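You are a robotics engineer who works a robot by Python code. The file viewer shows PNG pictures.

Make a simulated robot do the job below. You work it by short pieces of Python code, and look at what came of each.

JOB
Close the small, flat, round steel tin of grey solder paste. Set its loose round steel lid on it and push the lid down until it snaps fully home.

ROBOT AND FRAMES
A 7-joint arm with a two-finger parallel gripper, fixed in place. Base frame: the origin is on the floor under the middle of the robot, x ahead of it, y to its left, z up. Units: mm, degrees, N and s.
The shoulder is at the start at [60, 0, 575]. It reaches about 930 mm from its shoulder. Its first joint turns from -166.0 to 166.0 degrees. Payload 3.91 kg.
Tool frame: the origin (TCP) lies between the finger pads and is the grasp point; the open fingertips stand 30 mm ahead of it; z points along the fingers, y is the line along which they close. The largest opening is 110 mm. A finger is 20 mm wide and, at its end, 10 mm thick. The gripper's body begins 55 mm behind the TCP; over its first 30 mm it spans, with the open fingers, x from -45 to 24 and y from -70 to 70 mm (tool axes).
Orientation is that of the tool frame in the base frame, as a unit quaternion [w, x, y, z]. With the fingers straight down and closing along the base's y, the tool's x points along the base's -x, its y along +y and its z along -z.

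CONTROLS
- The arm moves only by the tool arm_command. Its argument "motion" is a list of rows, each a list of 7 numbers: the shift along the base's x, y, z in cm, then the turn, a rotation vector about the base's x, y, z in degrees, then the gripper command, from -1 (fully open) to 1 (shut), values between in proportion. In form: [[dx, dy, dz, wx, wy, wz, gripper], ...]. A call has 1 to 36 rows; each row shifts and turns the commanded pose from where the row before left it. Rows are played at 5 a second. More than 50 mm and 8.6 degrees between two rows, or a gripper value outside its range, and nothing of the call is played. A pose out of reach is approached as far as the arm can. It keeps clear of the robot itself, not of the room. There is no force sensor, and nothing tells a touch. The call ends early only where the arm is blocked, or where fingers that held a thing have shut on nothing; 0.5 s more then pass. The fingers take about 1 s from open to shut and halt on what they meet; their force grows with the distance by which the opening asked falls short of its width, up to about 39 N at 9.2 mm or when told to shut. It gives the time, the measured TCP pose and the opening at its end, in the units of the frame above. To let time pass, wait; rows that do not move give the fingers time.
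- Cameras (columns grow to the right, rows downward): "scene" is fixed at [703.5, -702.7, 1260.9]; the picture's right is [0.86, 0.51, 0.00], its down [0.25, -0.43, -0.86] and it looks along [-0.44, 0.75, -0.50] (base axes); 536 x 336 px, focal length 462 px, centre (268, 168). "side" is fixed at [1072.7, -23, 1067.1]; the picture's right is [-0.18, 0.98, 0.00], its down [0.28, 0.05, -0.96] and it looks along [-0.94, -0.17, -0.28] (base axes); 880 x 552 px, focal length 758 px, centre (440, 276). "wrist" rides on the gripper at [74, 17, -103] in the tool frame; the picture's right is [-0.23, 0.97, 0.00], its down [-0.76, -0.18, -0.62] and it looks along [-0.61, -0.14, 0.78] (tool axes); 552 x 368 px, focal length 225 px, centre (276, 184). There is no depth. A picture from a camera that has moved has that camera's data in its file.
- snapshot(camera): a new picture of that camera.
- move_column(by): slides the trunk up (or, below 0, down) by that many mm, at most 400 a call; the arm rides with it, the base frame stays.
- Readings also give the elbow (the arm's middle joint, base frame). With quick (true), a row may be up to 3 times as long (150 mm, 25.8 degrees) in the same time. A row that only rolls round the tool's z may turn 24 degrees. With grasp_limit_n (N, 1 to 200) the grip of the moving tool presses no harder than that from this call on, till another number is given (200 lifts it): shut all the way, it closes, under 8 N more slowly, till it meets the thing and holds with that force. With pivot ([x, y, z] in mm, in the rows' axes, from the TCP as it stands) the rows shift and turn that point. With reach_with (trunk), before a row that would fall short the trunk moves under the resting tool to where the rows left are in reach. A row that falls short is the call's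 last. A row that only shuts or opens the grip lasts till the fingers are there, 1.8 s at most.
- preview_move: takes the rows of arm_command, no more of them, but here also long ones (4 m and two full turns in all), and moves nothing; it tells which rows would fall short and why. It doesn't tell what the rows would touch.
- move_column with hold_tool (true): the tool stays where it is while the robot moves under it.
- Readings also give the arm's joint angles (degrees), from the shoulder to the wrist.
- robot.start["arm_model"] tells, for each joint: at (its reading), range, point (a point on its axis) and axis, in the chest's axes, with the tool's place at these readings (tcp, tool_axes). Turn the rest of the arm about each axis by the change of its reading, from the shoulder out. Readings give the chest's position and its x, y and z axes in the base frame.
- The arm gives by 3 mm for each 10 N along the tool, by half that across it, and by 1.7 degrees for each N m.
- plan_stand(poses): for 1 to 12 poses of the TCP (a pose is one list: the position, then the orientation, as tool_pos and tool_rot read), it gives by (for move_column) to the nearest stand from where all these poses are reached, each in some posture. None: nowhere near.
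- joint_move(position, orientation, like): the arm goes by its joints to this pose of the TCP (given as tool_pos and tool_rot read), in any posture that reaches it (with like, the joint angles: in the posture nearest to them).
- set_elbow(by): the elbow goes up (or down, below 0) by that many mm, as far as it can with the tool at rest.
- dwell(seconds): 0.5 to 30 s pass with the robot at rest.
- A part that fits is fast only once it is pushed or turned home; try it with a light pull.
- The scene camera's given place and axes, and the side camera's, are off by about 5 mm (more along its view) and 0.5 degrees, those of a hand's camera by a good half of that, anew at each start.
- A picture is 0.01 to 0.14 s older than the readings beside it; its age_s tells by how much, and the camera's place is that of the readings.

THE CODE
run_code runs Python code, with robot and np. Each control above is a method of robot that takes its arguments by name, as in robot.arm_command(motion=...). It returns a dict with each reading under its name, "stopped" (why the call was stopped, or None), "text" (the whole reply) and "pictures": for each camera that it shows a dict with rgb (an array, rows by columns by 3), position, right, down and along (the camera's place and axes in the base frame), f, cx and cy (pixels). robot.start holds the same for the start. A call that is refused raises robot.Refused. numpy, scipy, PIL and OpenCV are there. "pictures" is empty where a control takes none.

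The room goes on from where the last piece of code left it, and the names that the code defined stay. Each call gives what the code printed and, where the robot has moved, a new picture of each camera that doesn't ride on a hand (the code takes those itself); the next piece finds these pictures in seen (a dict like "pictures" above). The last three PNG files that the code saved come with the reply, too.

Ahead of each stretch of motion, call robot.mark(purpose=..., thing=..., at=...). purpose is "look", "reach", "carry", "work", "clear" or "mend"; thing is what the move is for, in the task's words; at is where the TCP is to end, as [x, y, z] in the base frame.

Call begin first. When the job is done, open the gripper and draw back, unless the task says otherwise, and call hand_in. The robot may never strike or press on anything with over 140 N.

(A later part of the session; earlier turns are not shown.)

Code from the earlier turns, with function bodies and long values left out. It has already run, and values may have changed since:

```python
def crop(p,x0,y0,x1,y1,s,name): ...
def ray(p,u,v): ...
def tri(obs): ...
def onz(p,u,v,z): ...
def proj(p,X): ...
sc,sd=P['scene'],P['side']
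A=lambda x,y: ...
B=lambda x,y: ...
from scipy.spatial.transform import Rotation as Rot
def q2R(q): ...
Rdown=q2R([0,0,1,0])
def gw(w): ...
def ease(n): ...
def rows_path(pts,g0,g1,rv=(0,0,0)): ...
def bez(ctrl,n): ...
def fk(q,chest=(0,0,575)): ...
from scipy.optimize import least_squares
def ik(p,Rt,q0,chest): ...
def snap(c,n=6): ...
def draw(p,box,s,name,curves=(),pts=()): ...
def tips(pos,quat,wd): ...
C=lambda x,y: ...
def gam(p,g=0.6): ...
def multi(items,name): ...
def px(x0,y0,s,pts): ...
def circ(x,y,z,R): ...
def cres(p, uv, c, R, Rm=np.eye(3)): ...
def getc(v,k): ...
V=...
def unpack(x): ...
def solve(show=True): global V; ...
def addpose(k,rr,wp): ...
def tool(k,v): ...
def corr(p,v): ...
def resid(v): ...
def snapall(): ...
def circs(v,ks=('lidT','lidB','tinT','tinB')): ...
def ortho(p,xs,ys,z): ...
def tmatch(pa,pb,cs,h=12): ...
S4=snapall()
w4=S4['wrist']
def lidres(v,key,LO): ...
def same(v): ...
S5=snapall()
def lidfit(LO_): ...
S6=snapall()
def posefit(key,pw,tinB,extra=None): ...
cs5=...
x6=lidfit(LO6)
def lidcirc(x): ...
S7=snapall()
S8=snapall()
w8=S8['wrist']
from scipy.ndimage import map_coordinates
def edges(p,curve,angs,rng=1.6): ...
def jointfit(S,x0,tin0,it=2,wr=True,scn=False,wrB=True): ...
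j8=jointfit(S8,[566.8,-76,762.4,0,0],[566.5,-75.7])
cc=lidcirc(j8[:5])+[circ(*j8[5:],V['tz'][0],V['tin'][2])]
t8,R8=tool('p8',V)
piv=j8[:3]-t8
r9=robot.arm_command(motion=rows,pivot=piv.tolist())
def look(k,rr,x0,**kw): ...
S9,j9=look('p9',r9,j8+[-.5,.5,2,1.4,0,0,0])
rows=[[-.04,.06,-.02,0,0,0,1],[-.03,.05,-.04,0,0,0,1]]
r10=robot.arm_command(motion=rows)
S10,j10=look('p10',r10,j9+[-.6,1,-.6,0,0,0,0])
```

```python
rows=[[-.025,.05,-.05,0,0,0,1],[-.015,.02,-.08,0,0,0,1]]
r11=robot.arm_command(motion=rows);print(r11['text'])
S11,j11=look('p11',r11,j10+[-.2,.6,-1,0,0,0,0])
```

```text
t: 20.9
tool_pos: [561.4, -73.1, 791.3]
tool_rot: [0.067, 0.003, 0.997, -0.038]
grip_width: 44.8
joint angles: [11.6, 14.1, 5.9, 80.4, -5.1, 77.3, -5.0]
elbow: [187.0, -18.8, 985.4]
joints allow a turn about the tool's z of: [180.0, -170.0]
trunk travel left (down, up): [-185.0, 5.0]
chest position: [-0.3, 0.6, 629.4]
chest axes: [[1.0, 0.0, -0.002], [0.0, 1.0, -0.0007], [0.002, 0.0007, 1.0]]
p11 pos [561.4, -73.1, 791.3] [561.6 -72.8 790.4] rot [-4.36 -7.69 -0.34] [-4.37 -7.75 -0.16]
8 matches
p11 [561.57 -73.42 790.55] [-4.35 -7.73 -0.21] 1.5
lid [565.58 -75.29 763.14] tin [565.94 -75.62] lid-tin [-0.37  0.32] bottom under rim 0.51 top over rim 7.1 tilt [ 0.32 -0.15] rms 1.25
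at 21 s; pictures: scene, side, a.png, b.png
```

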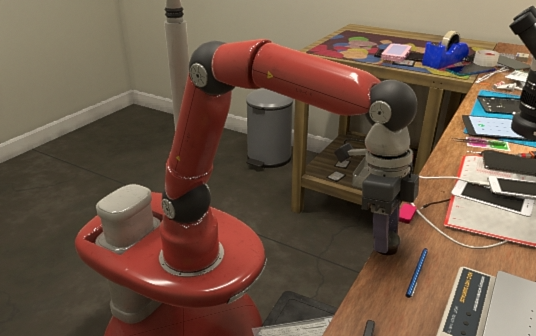

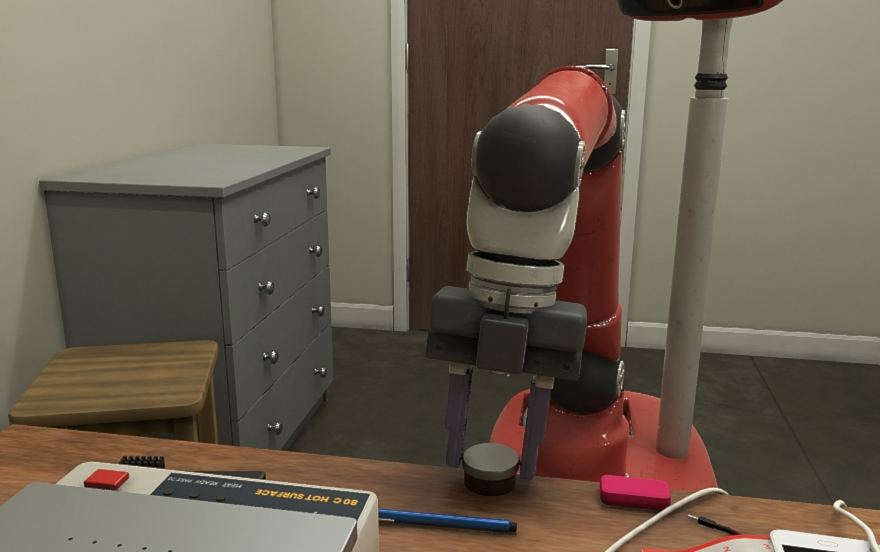

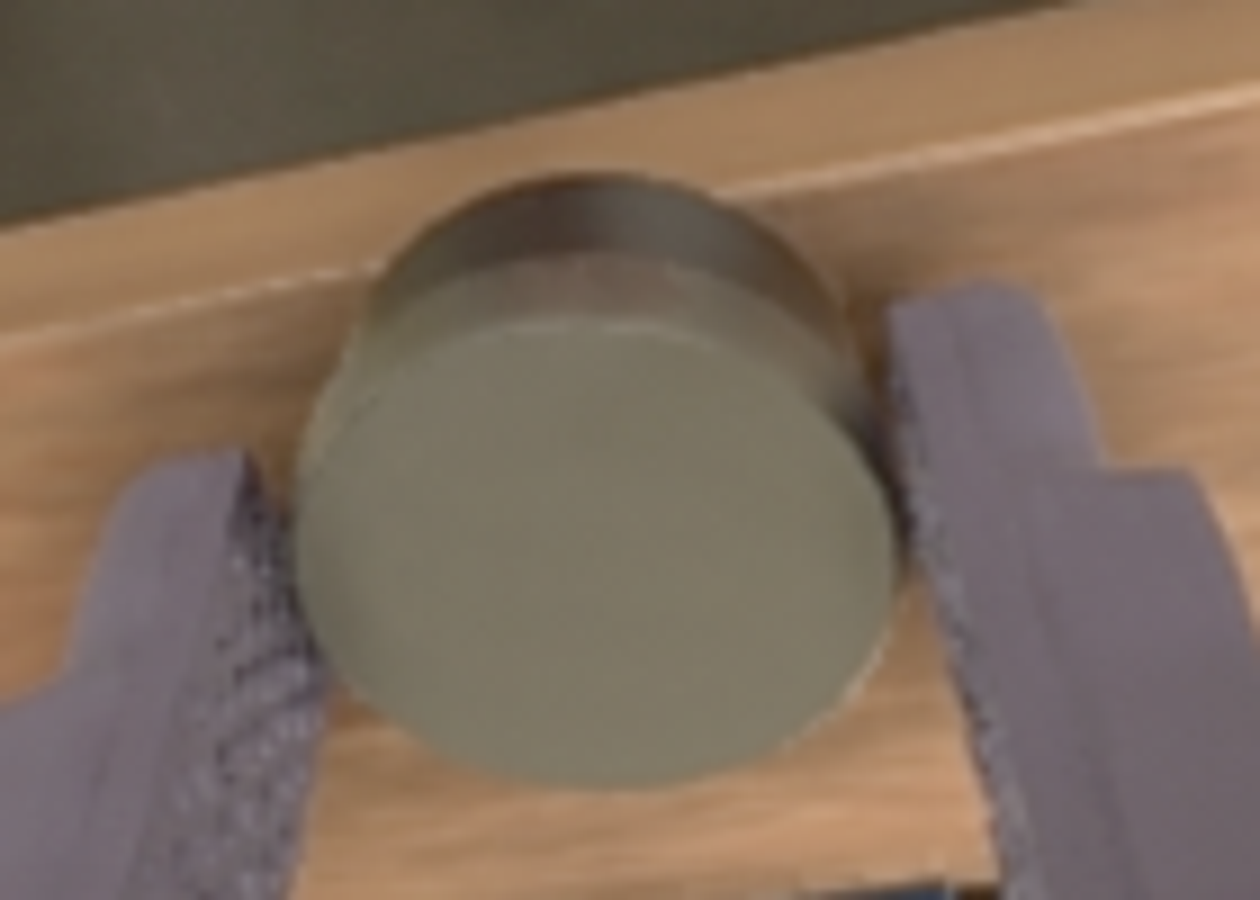

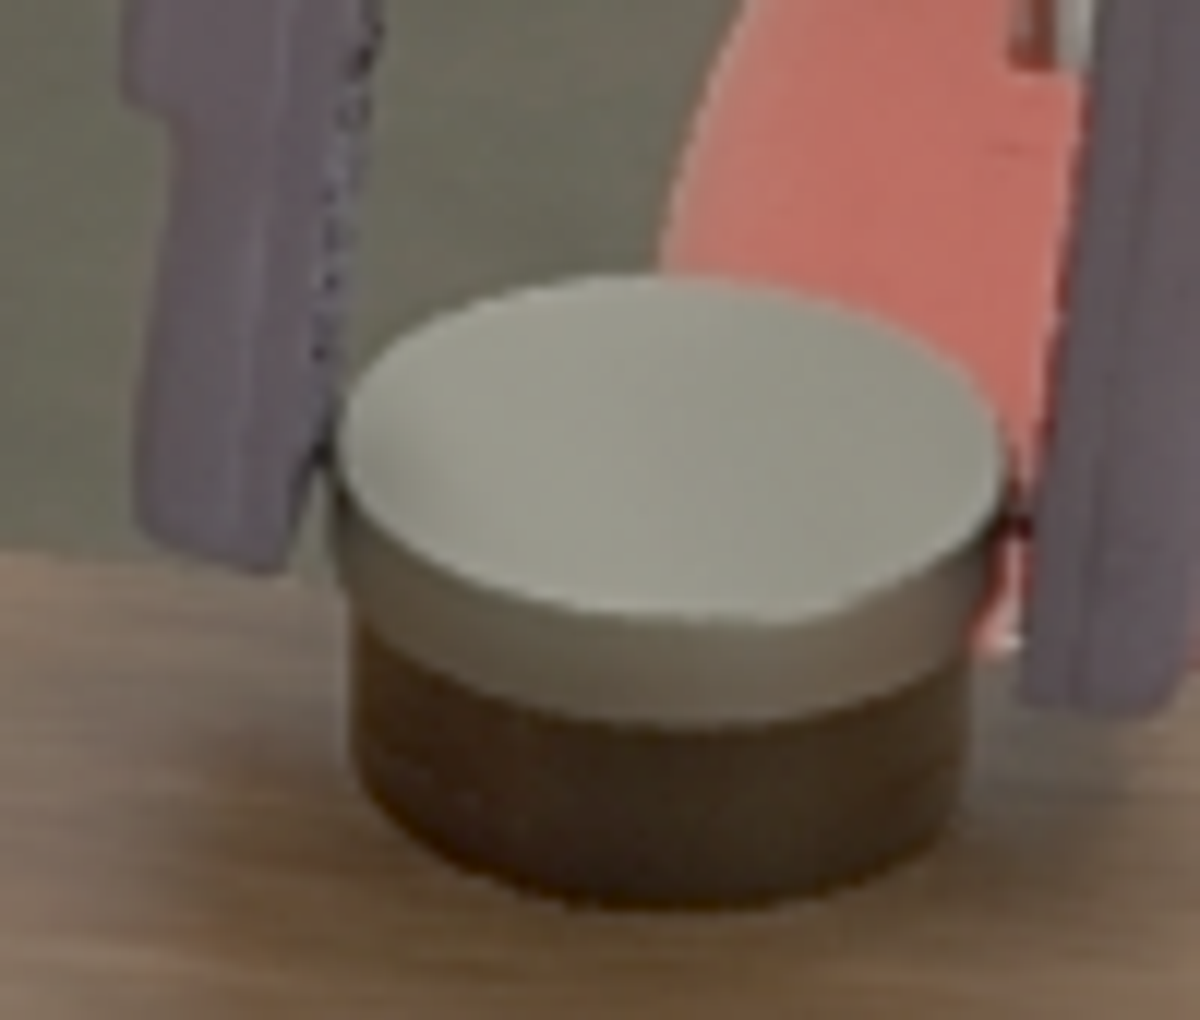

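```python
robot.mark(purpose="work",thing="round steel lid",at=[561.8,-73.6,786.5])
rows=[[.025,-.025,-.03,0,0,0,1],[0,0,-.1,0,0,0,1],[0,0,-.15,0,0,0,1],[0,0,-.12,0,0,0,1]]
r12=robot.arm_command(motion=rows);print(r12['text'])
S12,j12=look('p12',r12,j11+[.2,-.2,r12['tool_pos'][2]-791.2,0,0,0,0],it=3)
```

```text
t: 21.9
tool_pos: [562.7, -74.5, 790.3]
tool_rot: [0.068, 0.002, 0.997, -0.039]
grip_width: 44.8
joint angles: [11.6, 14.2, 5.8, 80.5, -5.2, 77.0, -5.0]
elbow: [188.5, -19.1, 985.3]
joints allow a turn about the tool's z of: [180.0, -170.0]
trunk travel left (down, up): [-185.0, 5.0]
chest position: [0.4, 0.4, 630.4]
chest axes: [[1.0, 0.0, -0.0013], [0.0, 1.0, -0.0009], [0.0013, 0.0009, 1.0]]
p12 pos [562.7, -74.5, 790.3] [561.7 -74.1 789.7] rot [-4.47 -7.8  -0.23] [-4.5  -7.94 -0.21]
10 matches
p12 [562.47 -74.75 789.43] [-4.48 -7.92 -0.22] 5.0
lid [566.12 -75.91 762.72] tin [566.2  -76.01] lid-tin [-0.08  0.1 ] bottom under rim 0.92 top over rim 6.69 tilt [-0.49 -0.31] rms 1.61
at 22 s; pictures: scene, side, a.png, b.png
```

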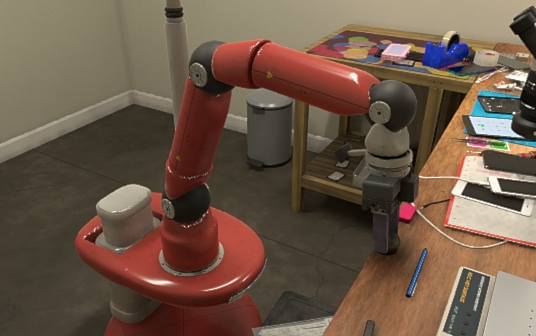

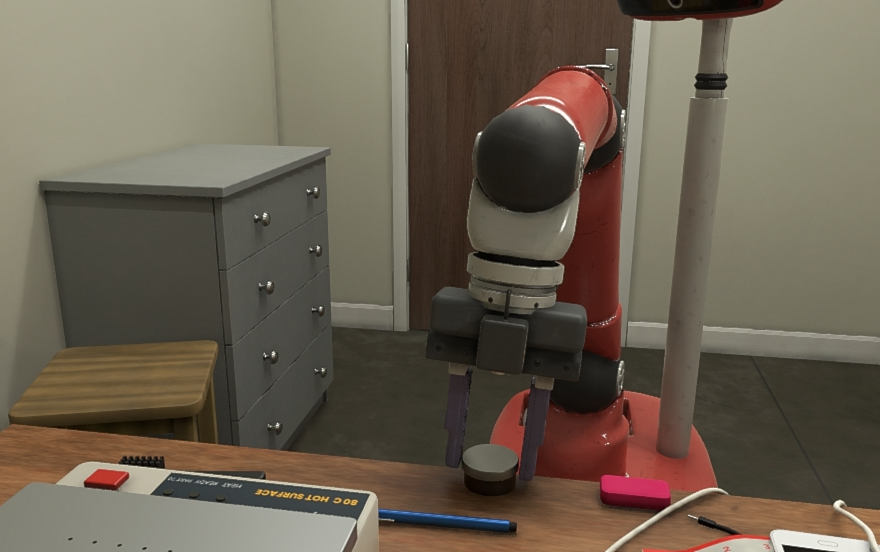

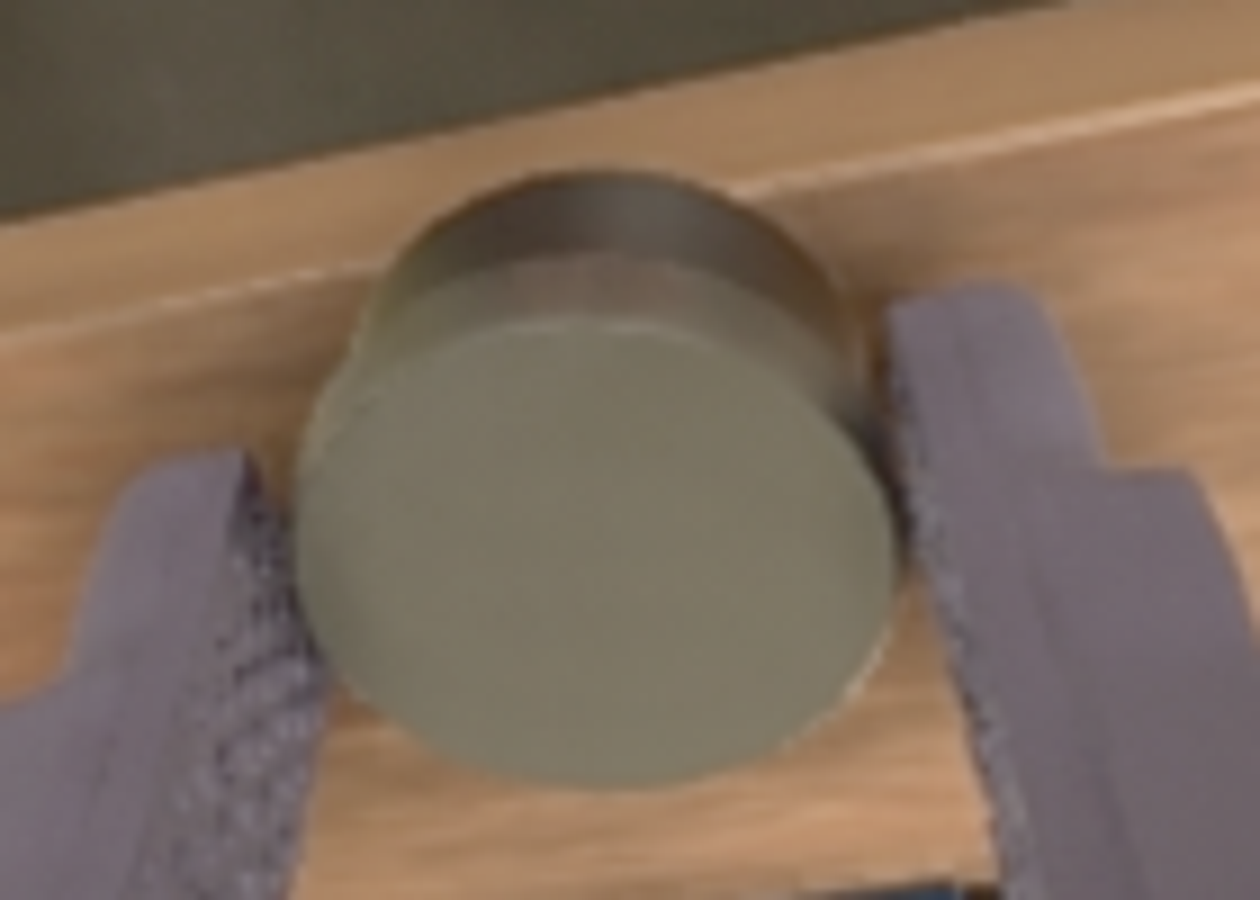

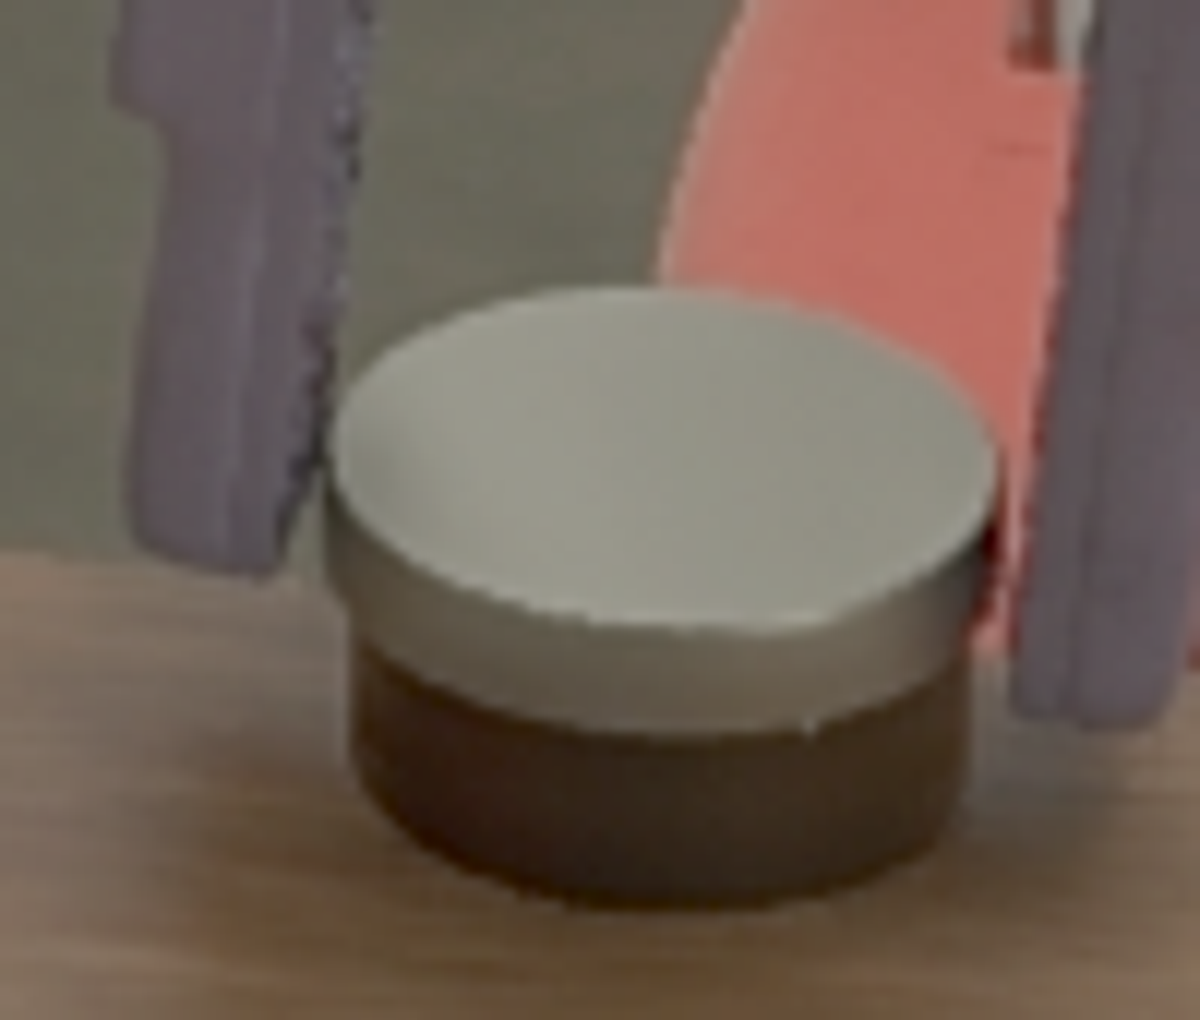

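```python
t12,R12=tool('p12',V);t11,R11=tool('p11',V)
c0=t11+[.25,-.25,-4+3.0]
T13=np.array([566.0,-75.9,808.])
robot.mark(purpose="reach",thing="round steel lid",at=[566.0,-75.9,800.5])
rv=(Rot.from_rotvec([0,.4,0],degrees=True)*Rdown*R11.inv()).as_rotvec(degrees=True);print(rv)
rows=[[0,0,.2,0,0,0,1],[0,0,.1,0,0,0,1],[0,0,0,0,0,0,gw(58)]]+rows_path(bez([c0,T13],6),gw(58),gw(58),rv)
rows[-1][6]=gw(48)
rows+=[[0,0,0,0,0,0,gw(14)]]
r13=robot.arm_command(motion=rows);print(r13['text'])
S13,j13=look('p13',r13,j12,wr=range(120,240,6))
draw(gam(S13['scene']),(360,210,420,270),14,'c.png')
```

```text
[4.35276682 8.13348468 0.19316395]
t: 24.7
tool_pos: [566.0, -76.4, 808.0]
tool_rot: [-0.004, -0.001, 1.0, 0.0]
grip_width: 14.0
joint angles: [12.7, 20.5, 6.0, 68.1, -2.1, 91.9, -7.3]
elbow: [223.8, -30.8, 968.4]
joints allow a turn about the tool's z of: [190.0, -200.0]
trunk travel left (down, up): [-185.0, 5.0]
chest position: [1.6, -0.2, 630.1]
chest axes: [[1.0, 0.0, -0.0023], [0.0, 1.0, -0.0006], [0.0023, 0.0006, 1.0]]
p13 pos [566.0, -76.4, 808.0] [565.8 -75.9 806.9] rot [0.   0.46 0.11] [0.02 0.44 0.3 ]
10 matches
p13 [565.36 -76.81 808.12] [0.04 0.46 0.21] 3.0
lid [566.33 -75.76 762.84] tin [565.92 -75.65] lid-tin [ 0.42 -0.11] bottom under rim 0.8 top over rim 6.8 tilt [-0.23 -0.4 ] rms 1.25
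at 25 s; pictures: scene, side, a.png, b.png, c.png
```

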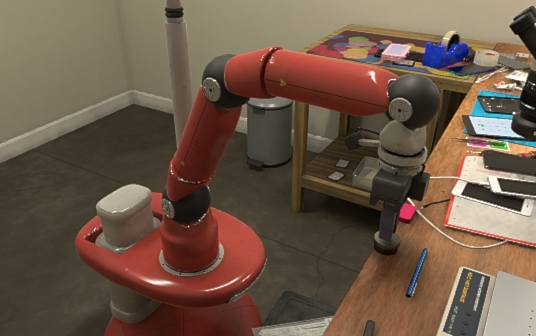

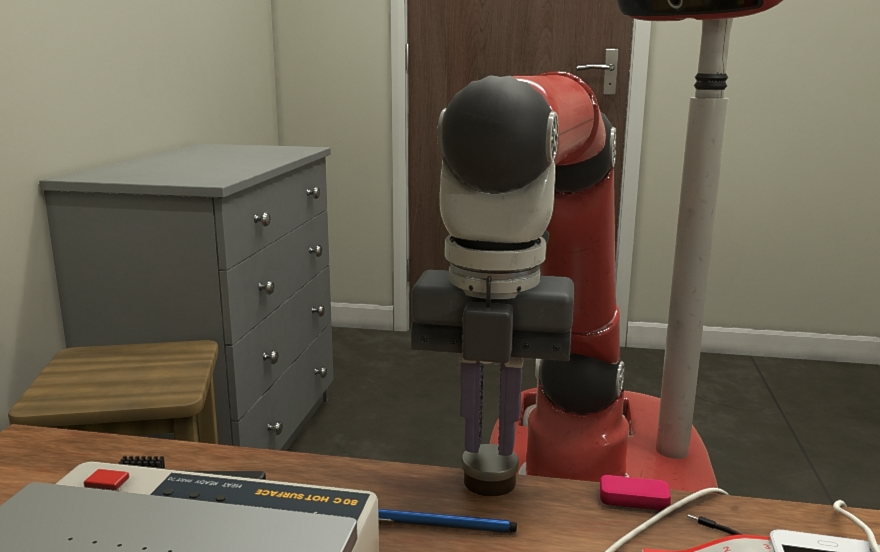

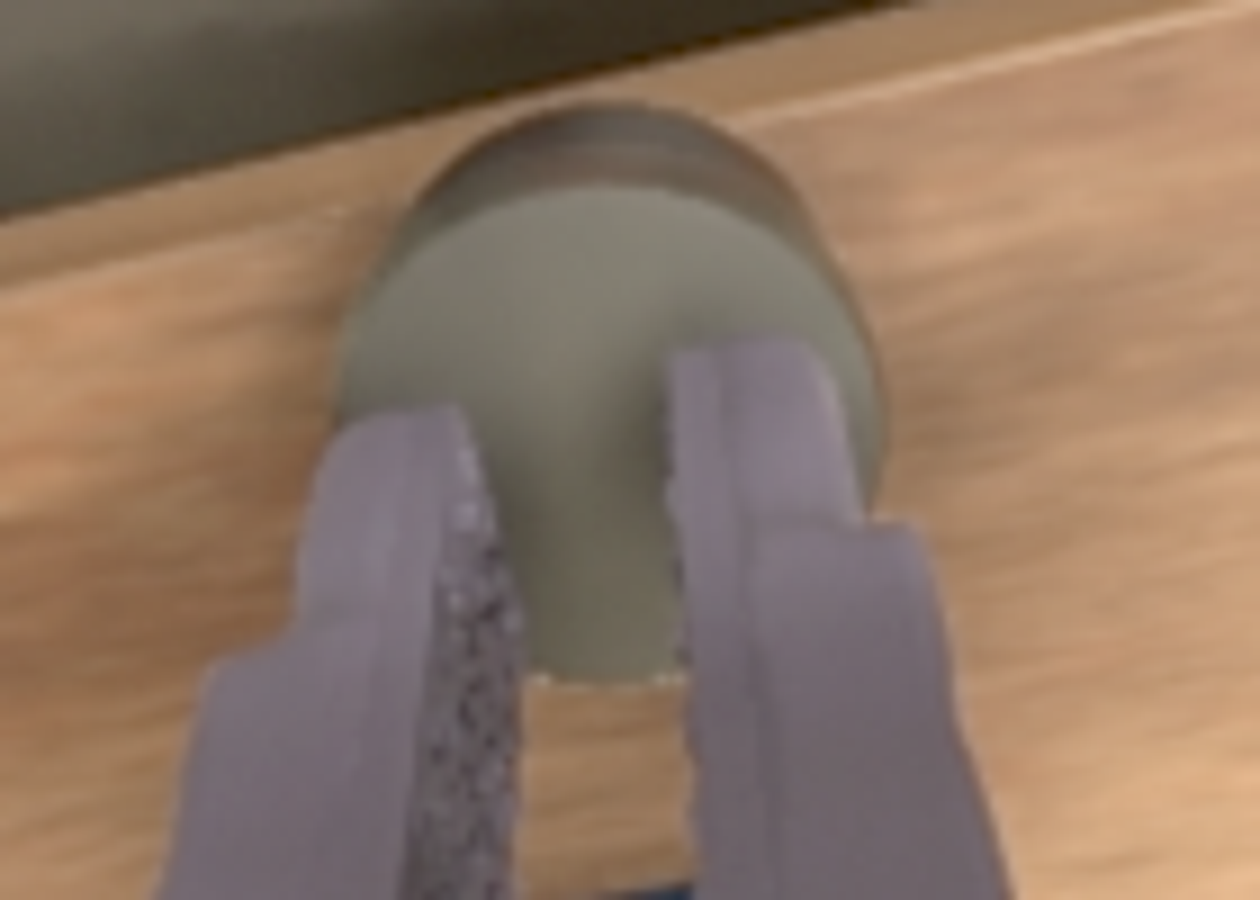

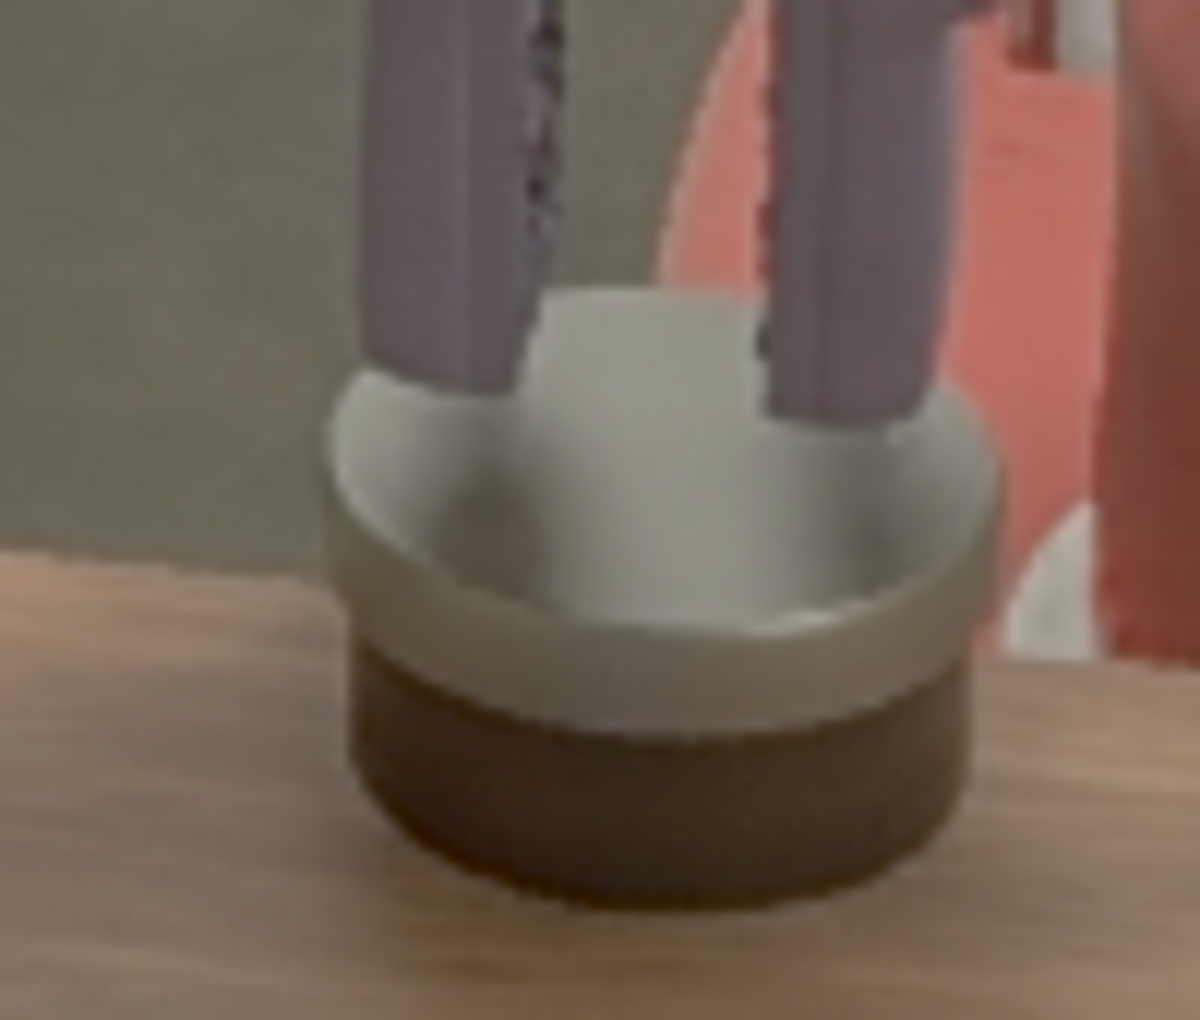

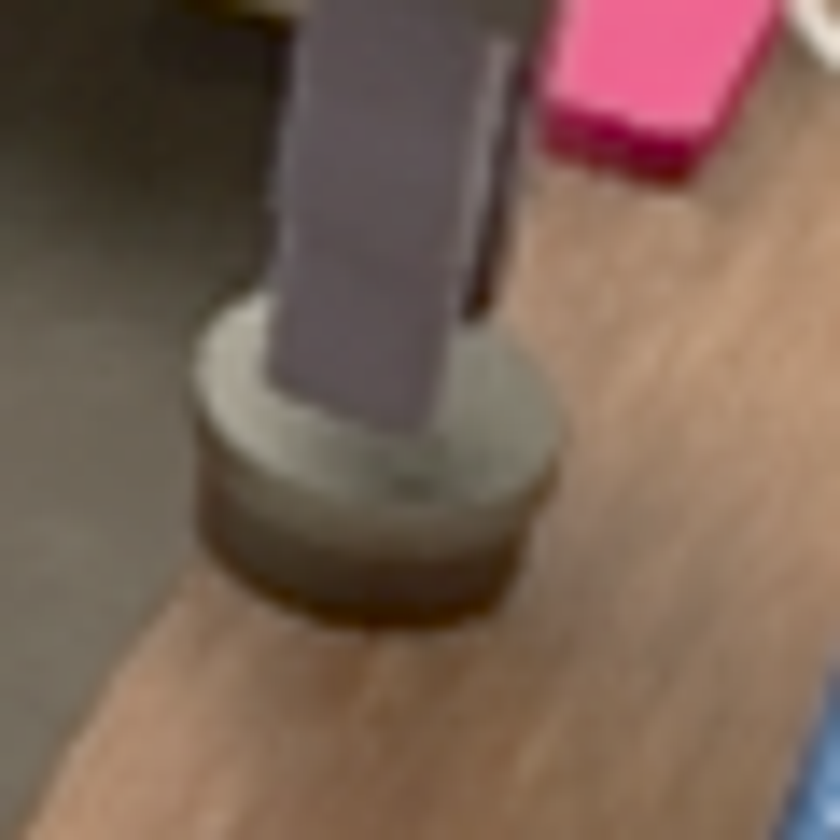

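```python
robot.mark(purpose="work",thing="round steel lid",at=[566,-75.9,794.7])
dz=[2,3,3,2.5,2.5,2.5,2.5,2.5,2.5,2,1.5]
rows=[[0,0,-z/10,0,0,0,gw(14)] for z in dz]
rows[0][:2]=[.03,.06];rows[1][:2]=[.02,.04]
r14=robot.arm_command(motion=rows);print(r14['text']);cmdz=808.1-sum(dz);print('cmd z',cmdz)
S14,j14=look('p14',r14,j12+[0,0,r14['tool_pos'][2]-800.3,0,0,0,0],wr=range(120,240,6),it=3)
draw(gam(S14['scene']),(360,210,420,270),14,'c.png')
```

```text
t: 27.1
tool_pos: [565.4, -72.9, 799.4]
tool_rot: [0.004, -0.001, 1.0, -0.001]
grip_width: 14.0
joint angles: [12.5, 20.1, 6.0, 70.3, -2.1, 89.2, -7.0]
elbow: [221.0, -31.8, 971.0]
joints allow a turn about the tool's z of: [190.0, -200.0]
trunk travel left (down, up): [-185.0, 5.0]
chest position: [-0.7, 0.4, 629.4]
chest axes: [[1.0, 0.0001, 0.0014], [-0.0001, 1.0, -0.001], [-0.0014, 0.001, 1.0]]
cmd z 781.6
p14 pos [565.4, -72.9, 799.4] [565.2 -73.9 798.4] rot [-0.11 -0.46  0.11] [-0.2  -0.6   0.15]
10 matches
p14 [565.04 -74.33 799.83] [-0.18 -0.52  0.14] 2.0
lid [566.27 -75.41 762.3 ] tin [565.83 -75.45] lid-tin [0.44 0.04] bottom under rim 1.35 top over rim 6.26 tilt [-0.   -0.74] rms 1.31
at 27 s; pictures: scene, side, a.png, b.png, c.png
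```

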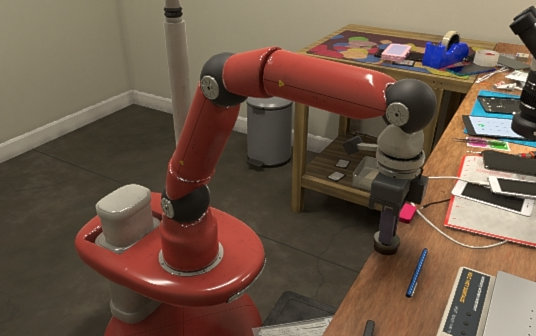

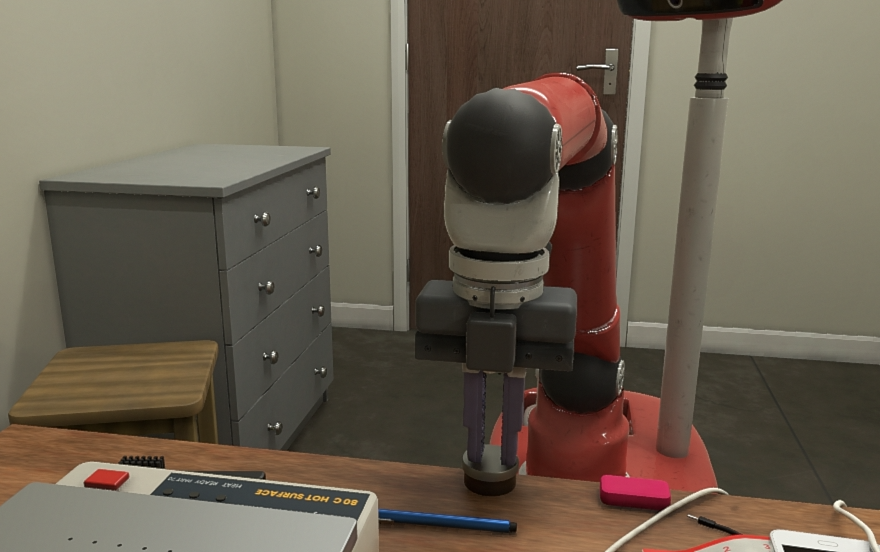

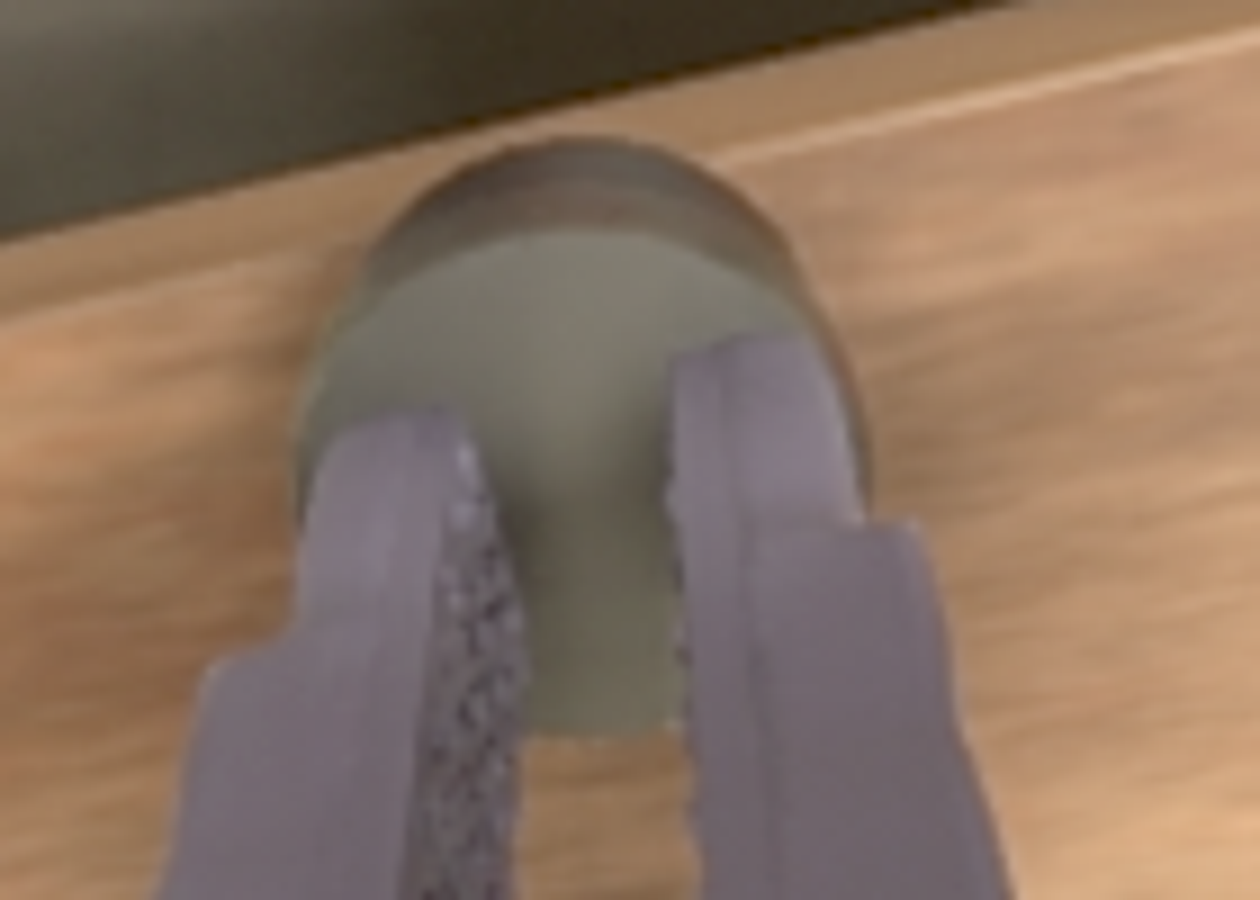

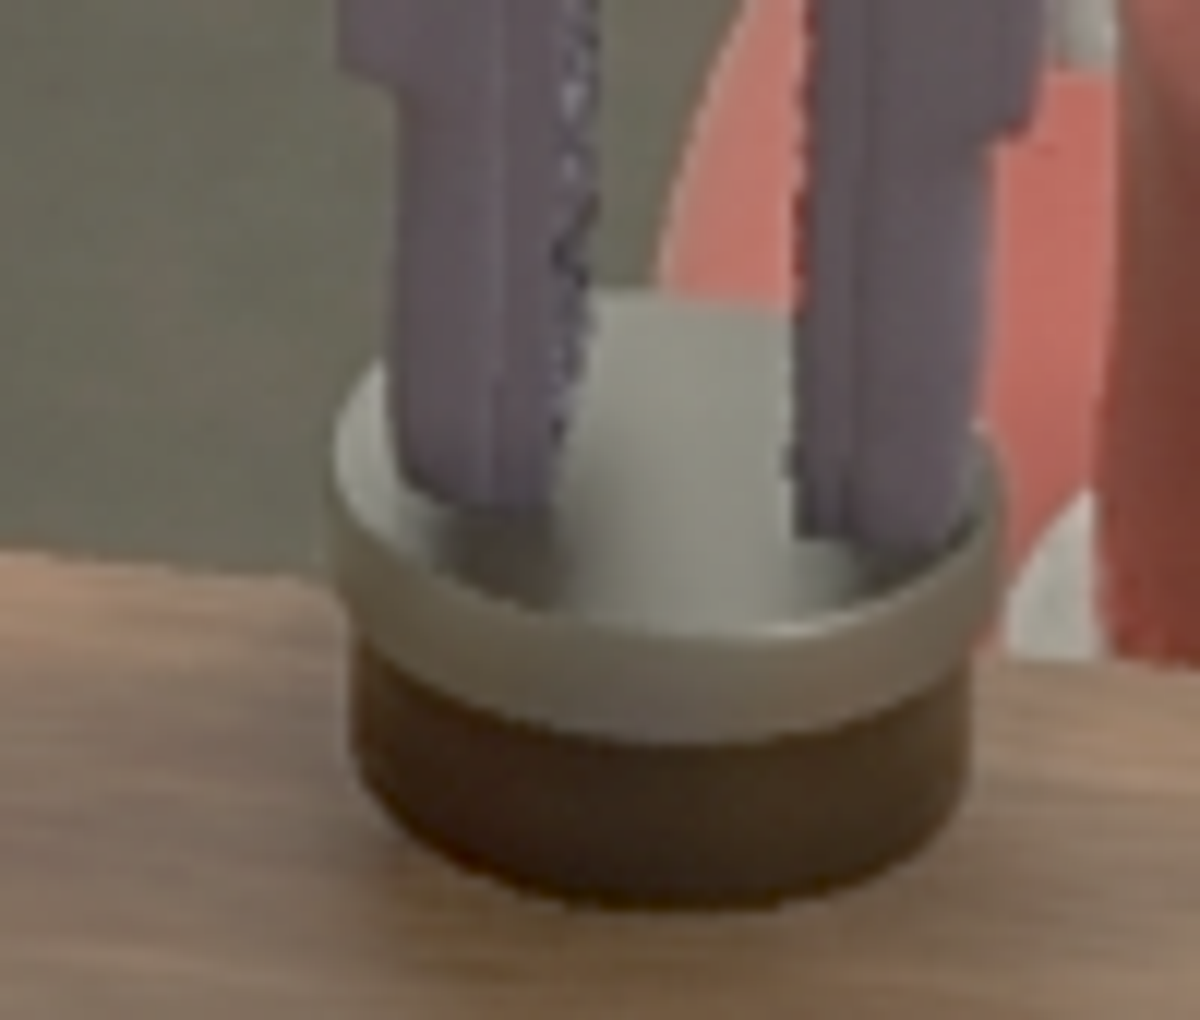

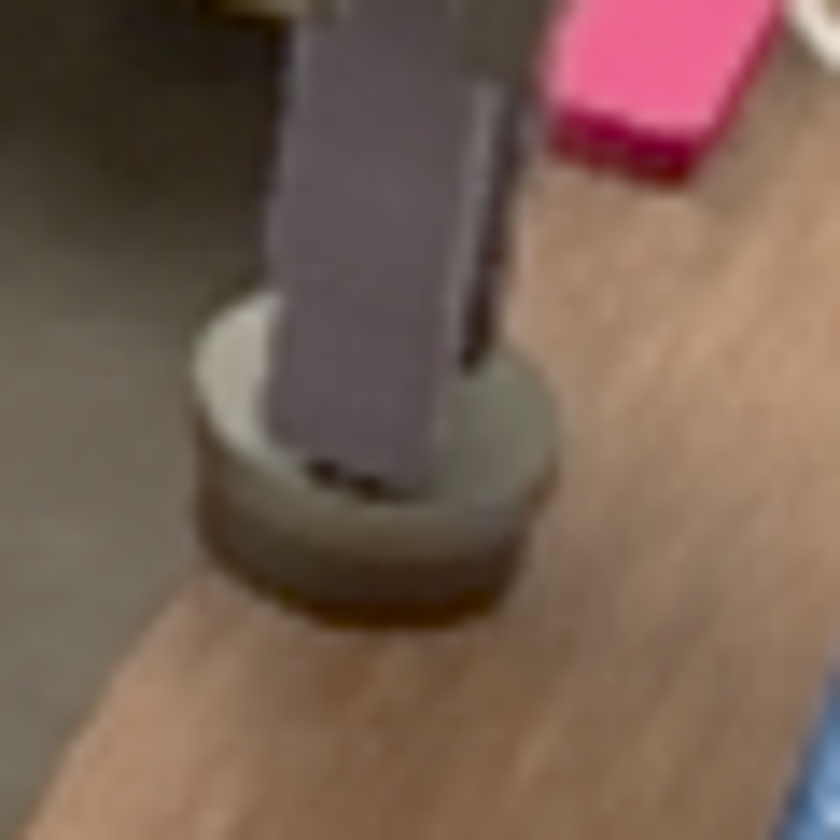

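```python
def cc_(j): return lidcirc(j[:5])+[circ(*j[5:],V['tz'][0],V['tin'][2])]
jj=np.array([566.0,-75.7,762.8,0,0,566.0,-75.7])
multi([(gam(corr(S13['scene'],V)),(368,224,406,260),18,cc_(jj)),(gam(corr(S13['scene'],V)),(368,224,406,260),18)],'a.png')
draw(gam(corr(S13['wrist'],V)),(235,90,320,175),12,'b.png',cc_(jj))
draw(gam(corr(S13['side'],V)),(450,435,530,505),14,'c.png',cc_(jj))
print(V['tin'],V['lid'])
```

```text
[568.13003512 -79.13383907  19.6503148   14.19155141] [ 610.2305106  -190.04725933   21.1234146     7.60724654]
at 27 s; pictures: a.png, b.png, c.png
```

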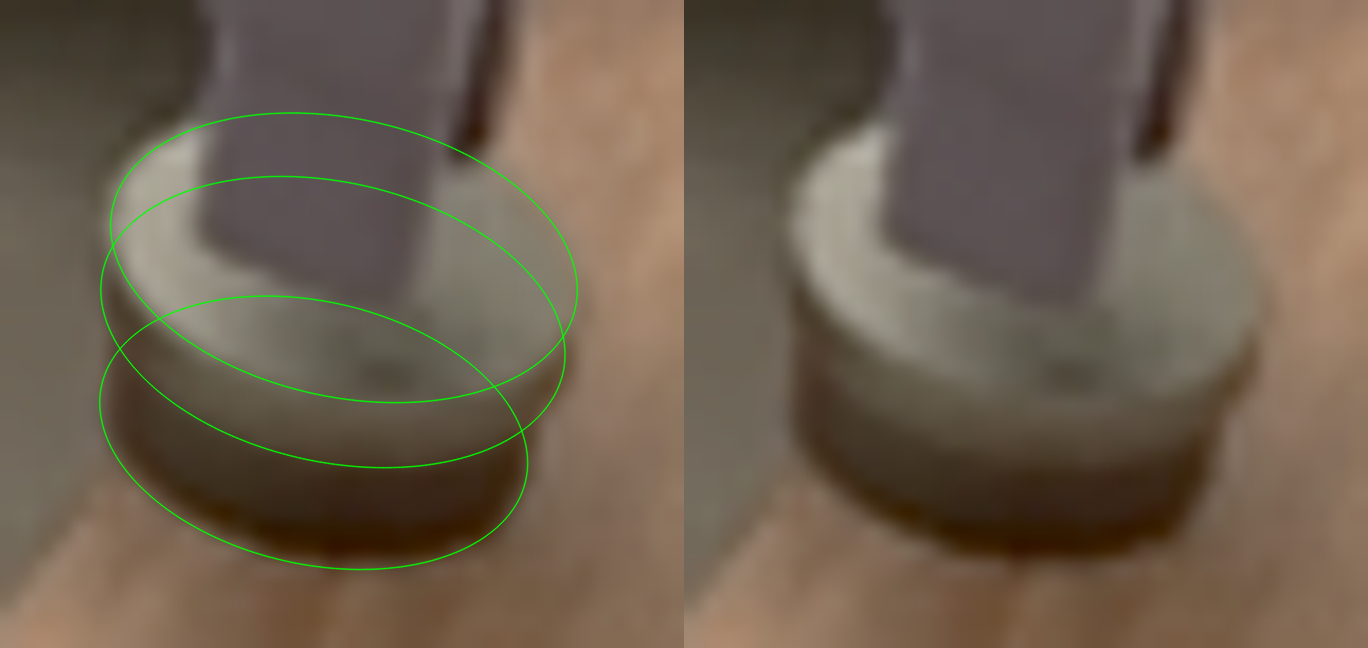

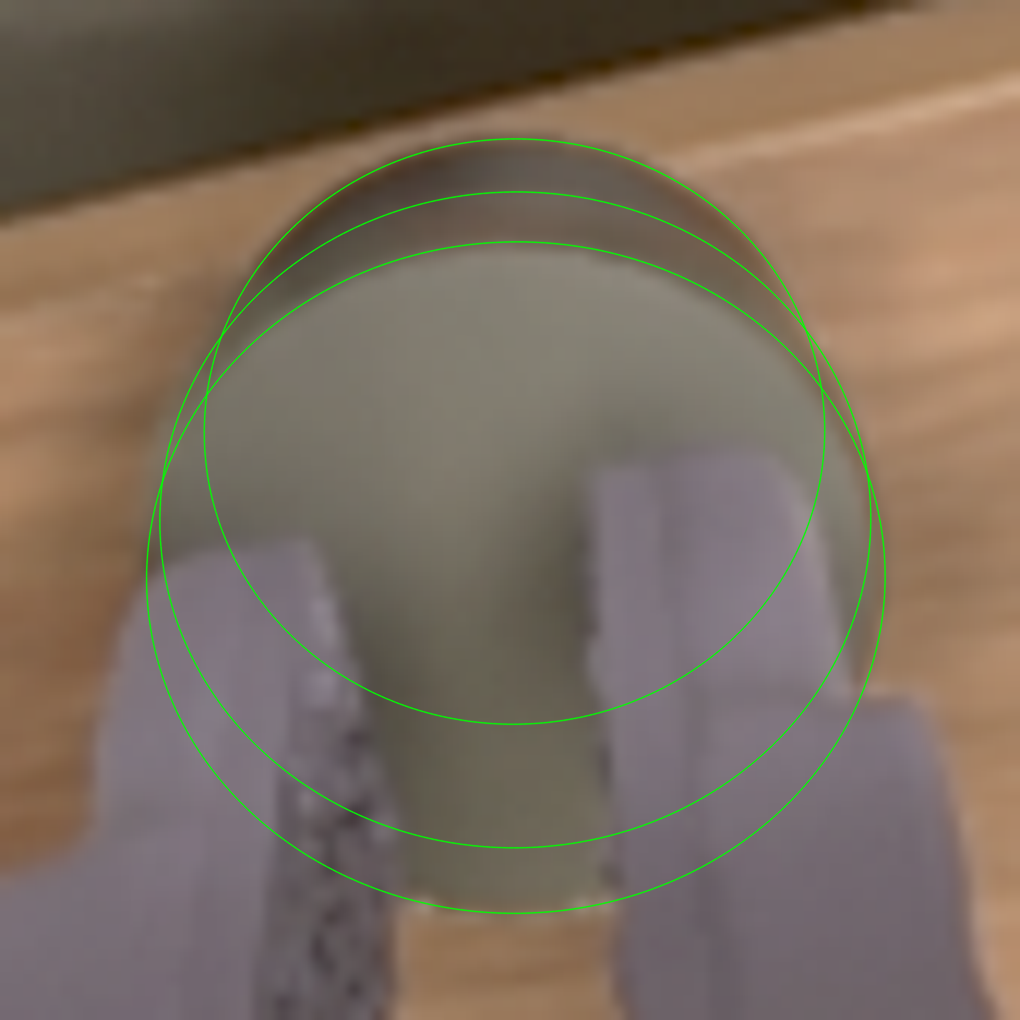

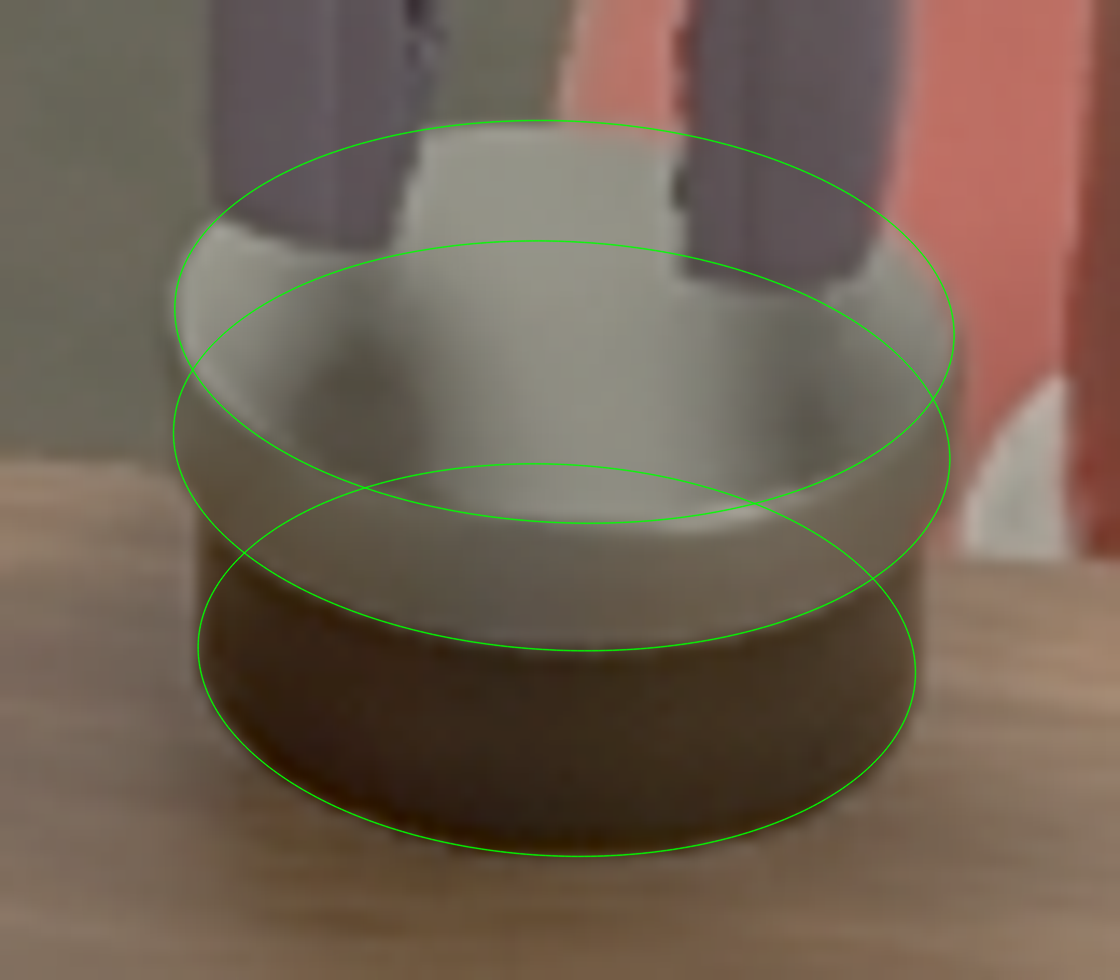

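```python
dz=[1,1,1,1,1,1]
rows=[[.005,-.008,-z/10,.03,.1,0,gw(14)] for z in dz]
r15=robot.arm_command(motion=rows,pivot=[0,0,-30]);print(r15['text'],r15['stopped']);cmdz-=sum(dz);print('cmd z',cmdz)
S15,j15=look('p15',r15,j12+[0,0,r15['tool_pos'][2]-800,0,0,0,0],wr=range(120,240,6),it=3)
draw(gam(S15['scene']),(360,210,420,270),14,'c.png')
```

```text
t: 28.4
tool_pos: [565.4, -73.0, 799.2]
tool_rot: [0.002, -0.001, 1.0, 0.0]
grip_width: 14.0
joint angles: [12.6, 20.5, 6.0, 69.9, -2.0, 89.6, -7.1]
elbow: [224.5, -31.9, 966.6]
joints allow a turn about the tool's z of: [190.0, -200.0]
trunk travel left (down, up): [-185.0, 5.0]
chest position: [-1.1, 0.2, 629.8]
chest axes: [[1.0, 0.0001, 0.0028], [-0.0001, 1.0, -0.0014], [-0.0028, 0.0014, 1.0]] None
cmd z 775.6
p15 pos [565.4, -73.0, 799.2] [564.8 -76.2 799.4] rot [ 0.   -0.23  0.11] [ 0.   -0.32  0.23]
10 matches
p15 [565.   -74.56 799.67] [ 0.02 -0.27  0.17] 1.4
lid [566.09 -75.47 762.21] tin [565.72 -75.49] lid-tin [0.37 0.01] bottom under rim 1.44 top over rim 6.17 tilt [-0.06 -0.69] rms 1.31
at 28 s; pictures: scene, side, a.png, b.png, c.png
```

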